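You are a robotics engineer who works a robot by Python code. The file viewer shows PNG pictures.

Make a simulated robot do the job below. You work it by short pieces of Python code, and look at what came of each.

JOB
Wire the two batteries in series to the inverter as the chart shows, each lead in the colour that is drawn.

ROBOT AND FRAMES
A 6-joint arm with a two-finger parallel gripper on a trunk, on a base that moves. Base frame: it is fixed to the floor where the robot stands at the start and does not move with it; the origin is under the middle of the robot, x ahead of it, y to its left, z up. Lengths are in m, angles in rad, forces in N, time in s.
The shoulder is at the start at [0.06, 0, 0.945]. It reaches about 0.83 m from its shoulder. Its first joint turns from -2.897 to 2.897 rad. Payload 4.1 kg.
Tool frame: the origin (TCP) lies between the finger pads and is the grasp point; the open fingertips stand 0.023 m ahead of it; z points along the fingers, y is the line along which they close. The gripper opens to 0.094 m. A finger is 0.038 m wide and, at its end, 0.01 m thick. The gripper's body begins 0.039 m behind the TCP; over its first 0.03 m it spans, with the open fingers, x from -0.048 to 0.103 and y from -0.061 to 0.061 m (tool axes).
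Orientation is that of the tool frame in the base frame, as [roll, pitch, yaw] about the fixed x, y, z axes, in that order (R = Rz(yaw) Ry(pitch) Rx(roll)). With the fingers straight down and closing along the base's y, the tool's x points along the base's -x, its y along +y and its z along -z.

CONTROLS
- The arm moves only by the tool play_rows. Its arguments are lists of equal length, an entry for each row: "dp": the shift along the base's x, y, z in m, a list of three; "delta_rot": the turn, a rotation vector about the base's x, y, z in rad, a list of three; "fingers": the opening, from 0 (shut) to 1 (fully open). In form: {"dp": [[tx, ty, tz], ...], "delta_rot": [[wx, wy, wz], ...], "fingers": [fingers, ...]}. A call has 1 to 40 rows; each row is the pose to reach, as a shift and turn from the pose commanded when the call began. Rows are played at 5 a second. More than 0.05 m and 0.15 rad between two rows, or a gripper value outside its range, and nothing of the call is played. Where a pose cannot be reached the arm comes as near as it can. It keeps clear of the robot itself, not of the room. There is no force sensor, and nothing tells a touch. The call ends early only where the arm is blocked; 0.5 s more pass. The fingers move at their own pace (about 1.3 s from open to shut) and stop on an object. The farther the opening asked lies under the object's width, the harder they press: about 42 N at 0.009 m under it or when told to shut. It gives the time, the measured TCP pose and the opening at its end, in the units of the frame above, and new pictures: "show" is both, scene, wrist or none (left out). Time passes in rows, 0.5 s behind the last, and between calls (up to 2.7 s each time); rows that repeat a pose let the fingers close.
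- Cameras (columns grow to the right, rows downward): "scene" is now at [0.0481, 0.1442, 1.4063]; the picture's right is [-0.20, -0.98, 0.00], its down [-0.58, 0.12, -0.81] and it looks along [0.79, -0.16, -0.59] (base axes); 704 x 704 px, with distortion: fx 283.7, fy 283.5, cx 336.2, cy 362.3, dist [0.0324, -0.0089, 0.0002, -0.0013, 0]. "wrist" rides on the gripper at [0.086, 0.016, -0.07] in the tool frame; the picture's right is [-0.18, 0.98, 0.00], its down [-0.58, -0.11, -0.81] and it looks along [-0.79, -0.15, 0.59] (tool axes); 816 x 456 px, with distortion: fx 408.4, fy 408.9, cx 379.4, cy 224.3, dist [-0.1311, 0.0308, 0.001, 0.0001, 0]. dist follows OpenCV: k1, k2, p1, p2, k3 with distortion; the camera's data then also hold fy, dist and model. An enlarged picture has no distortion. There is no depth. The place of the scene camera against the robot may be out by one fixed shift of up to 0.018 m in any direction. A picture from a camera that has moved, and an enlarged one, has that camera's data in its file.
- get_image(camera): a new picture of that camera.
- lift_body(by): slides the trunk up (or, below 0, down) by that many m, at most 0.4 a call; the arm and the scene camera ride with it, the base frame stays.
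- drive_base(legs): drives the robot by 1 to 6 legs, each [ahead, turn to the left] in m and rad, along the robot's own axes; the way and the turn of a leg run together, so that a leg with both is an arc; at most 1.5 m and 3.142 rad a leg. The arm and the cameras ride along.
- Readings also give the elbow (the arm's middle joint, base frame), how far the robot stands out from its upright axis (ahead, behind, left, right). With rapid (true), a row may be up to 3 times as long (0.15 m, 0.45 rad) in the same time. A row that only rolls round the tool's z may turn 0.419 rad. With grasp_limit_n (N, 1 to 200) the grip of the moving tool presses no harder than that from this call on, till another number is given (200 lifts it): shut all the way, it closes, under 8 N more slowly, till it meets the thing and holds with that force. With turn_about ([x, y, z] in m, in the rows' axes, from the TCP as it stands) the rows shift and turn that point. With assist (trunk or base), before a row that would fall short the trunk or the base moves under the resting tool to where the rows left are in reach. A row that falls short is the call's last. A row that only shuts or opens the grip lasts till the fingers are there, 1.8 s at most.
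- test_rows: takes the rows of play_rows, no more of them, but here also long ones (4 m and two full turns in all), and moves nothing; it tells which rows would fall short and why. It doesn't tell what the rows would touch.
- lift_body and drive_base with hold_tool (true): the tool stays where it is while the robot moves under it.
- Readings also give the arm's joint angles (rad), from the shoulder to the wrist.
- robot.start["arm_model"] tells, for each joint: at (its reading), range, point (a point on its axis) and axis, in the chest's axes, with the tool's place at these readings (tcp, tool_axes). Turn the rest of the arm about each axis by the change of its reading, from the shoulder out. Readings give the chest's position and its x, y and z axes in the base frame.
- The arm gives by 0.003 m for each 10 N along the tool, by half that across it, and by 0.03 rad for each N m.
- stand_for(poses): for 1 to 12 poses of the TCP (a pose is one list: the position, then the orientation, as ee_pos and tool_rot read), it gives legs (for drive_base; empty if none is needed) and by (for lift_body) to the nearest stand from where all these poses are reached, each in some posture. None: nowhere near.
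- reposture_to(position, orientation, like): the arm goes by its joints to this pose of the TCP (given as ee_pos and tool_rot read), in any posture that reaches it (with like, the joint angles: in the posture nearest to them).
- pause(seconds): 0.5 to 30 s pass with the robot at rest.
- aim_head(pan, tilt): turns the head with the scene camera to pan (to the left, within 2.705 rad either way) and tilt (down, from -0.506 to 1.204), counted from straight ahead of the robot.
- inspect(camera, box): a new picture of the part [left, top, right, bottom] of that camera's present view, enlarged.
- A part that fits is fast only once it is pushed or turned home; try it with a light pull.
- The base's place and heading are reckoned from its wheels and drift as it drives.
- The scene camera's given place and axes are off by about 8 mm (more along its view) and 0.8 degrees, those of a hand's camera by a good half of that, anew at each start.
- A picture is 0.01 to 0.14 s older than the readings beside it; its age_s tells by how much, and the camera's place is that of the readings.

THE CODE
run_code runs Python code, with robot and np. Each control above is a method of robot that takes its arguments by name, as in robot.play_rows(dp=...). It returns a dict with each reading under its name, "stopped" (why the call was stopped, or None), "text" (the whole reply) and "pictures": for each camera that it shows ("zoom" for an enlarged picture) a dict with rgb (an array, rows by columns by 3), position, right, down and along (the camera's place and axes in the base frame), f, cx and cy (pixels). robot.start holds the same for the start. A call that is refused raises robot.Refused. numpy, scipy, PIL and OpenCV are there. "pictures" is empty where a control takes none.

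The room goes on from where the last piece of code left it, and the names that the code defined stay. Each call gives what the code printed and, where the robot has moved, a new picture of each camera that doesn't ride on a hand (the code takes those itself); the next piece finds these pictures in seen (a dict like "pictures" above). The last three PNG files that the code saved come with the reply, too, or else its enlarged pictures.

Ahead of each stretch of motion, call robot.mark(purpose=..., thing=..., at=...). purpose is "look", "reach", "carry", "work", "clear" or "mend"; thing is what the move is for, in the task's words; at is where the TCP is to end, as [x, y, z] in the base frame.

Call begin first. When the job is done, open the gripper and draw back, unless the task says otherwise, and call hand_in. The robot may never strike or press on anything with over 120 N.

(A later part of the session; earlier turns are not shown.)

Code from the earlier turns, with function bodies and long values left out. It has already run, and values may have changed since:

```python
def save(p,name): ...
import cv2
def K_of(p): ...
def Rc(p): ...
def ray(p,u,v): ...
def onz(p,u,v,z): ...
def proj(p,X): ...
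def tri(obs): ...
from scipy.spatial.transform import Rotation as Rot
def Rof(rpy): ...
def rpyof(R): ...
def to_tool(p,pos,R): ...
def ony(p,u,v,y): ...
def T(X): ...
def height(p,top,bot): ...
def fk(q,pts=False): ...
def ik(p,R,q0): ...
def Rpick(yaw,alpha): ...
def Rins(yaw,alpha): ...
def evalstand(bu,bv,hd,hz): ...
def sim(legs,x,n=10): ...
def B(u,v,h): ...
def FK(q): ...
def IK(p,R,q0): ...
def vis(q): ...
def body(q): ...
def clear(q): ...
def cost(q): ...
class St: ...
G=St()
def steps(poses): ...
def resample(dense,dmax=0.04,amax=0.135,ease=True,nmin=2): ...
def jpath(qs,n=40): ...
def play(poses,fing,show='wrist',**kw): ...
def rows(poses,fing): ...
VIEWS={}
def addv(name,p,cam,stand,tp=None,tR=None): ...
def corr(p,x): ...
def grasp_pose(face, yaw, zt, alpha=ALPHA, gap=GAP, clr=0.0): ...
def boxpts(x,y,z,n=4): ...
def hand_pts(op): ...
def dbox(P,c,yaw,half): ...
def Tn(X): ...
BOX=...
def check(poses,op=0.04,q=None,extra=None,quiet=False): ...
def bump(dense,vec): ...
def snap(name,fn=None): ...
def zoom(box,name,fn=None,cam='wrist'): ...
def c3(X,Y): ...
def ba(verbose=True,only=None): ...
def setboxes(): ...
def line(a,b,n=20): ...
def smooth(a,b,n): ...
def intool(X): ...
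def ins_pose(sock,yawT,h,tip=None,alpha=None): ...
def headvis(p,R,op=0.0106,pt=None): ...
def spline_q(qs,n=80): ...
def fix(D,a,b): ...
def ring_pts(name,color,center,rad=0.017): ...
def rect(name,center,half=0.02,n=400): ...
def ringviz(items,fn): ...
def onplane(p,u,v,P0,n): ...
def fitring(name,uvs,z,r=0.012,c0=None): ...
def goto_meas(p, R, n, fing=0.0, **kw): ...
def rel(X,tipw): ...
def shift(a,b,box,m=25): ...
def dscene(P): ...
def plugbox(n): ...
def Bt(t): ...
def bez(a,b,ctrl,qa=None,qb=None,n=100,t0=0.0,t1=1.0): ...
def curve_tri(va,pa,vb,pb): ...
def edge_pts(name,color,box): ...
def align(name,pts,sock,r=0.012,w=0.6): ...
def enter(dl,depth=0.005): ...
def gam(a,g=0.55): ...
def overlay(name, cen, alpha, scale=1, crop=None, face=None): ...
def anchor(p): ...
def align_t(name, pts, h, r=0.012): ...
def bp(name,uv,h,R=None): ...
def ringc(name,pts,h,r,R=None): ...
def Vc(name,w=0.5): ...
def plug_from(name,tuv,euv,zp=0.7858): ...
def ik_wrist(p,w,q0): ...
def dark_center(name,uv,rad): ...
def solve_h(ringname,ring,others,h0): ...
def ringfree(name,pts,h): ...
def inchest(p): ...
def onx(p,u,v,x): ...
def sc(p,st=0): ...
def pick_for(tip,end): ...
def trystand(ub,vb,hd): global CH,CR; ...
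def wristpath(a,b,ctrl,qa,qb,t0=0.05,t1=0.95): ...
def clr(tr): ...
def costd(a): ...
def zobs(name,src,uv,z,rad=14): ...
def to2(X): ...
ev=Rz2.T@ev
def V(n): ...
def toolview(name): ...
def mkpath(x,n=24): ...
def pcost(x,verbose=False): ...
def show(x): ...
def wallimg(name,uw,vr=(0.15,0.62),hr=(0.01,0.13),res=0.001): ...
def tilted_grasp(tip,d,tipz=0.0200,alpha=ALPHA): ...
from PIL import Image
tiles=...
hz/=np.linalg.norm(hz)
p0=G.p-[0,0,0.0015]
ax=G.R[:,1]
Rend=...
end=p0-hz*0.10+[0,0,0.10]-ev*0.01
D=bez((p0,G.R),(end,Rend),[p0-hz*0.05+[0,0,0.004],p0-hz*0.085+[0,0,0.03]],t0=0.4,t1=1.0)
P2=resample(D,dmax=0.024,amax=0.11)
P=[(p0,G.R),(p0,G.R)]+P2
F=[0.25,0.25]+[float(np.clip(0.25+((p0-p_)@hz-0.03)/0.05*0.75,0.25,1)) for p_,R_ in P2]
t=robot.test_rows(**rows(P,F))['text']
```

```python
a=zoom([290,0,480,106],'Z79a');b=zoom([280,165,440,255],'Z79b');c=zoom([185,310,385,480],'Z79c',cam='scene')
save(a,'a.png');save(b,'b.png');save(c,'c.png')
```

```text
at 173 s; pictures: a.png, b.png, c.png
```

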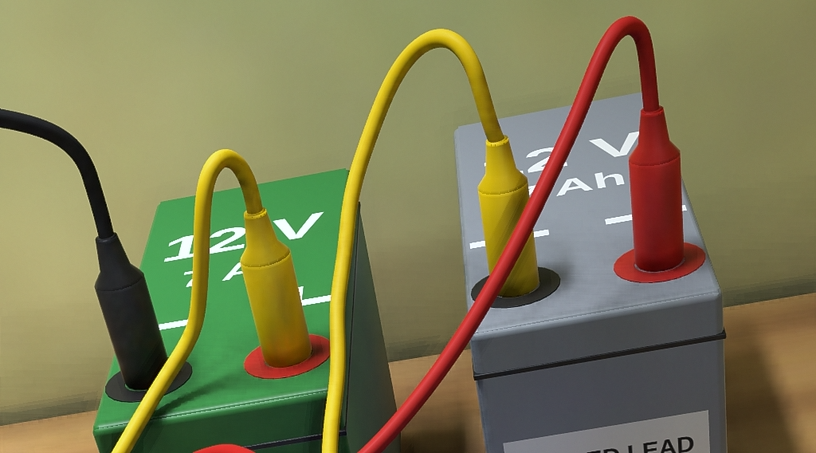

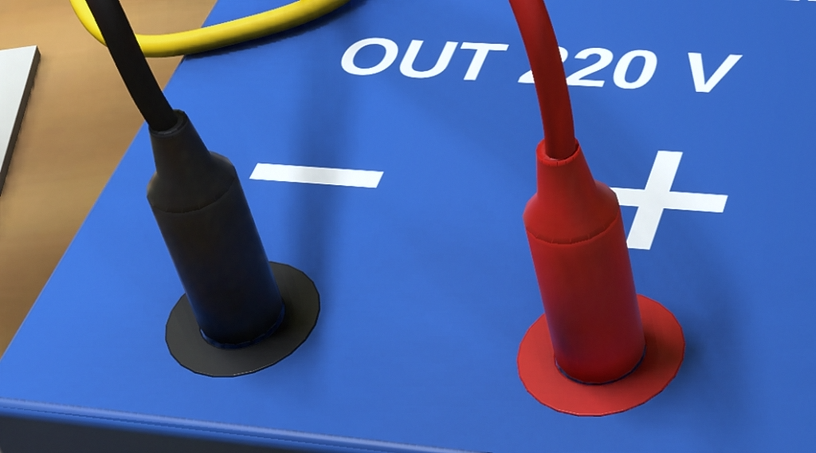

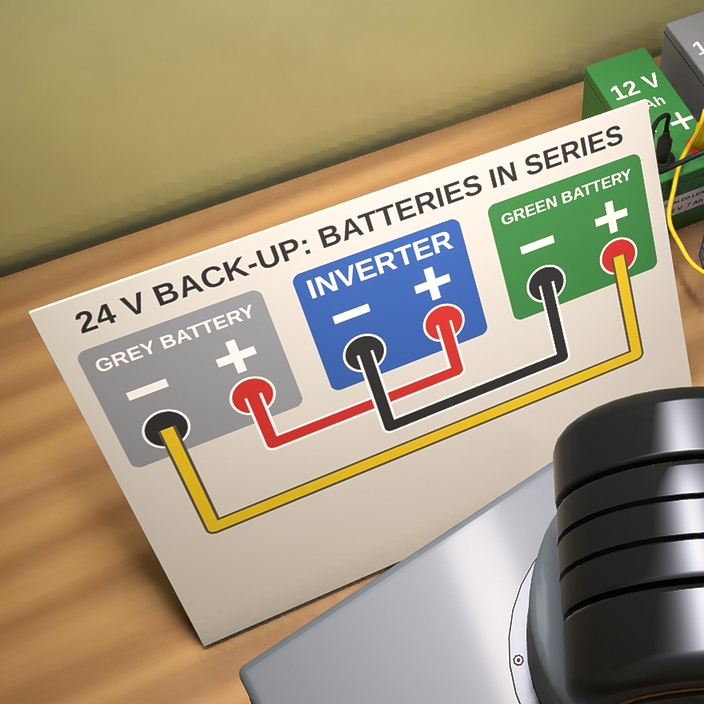

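Request:
hand_in()

```text
Handed in.
```

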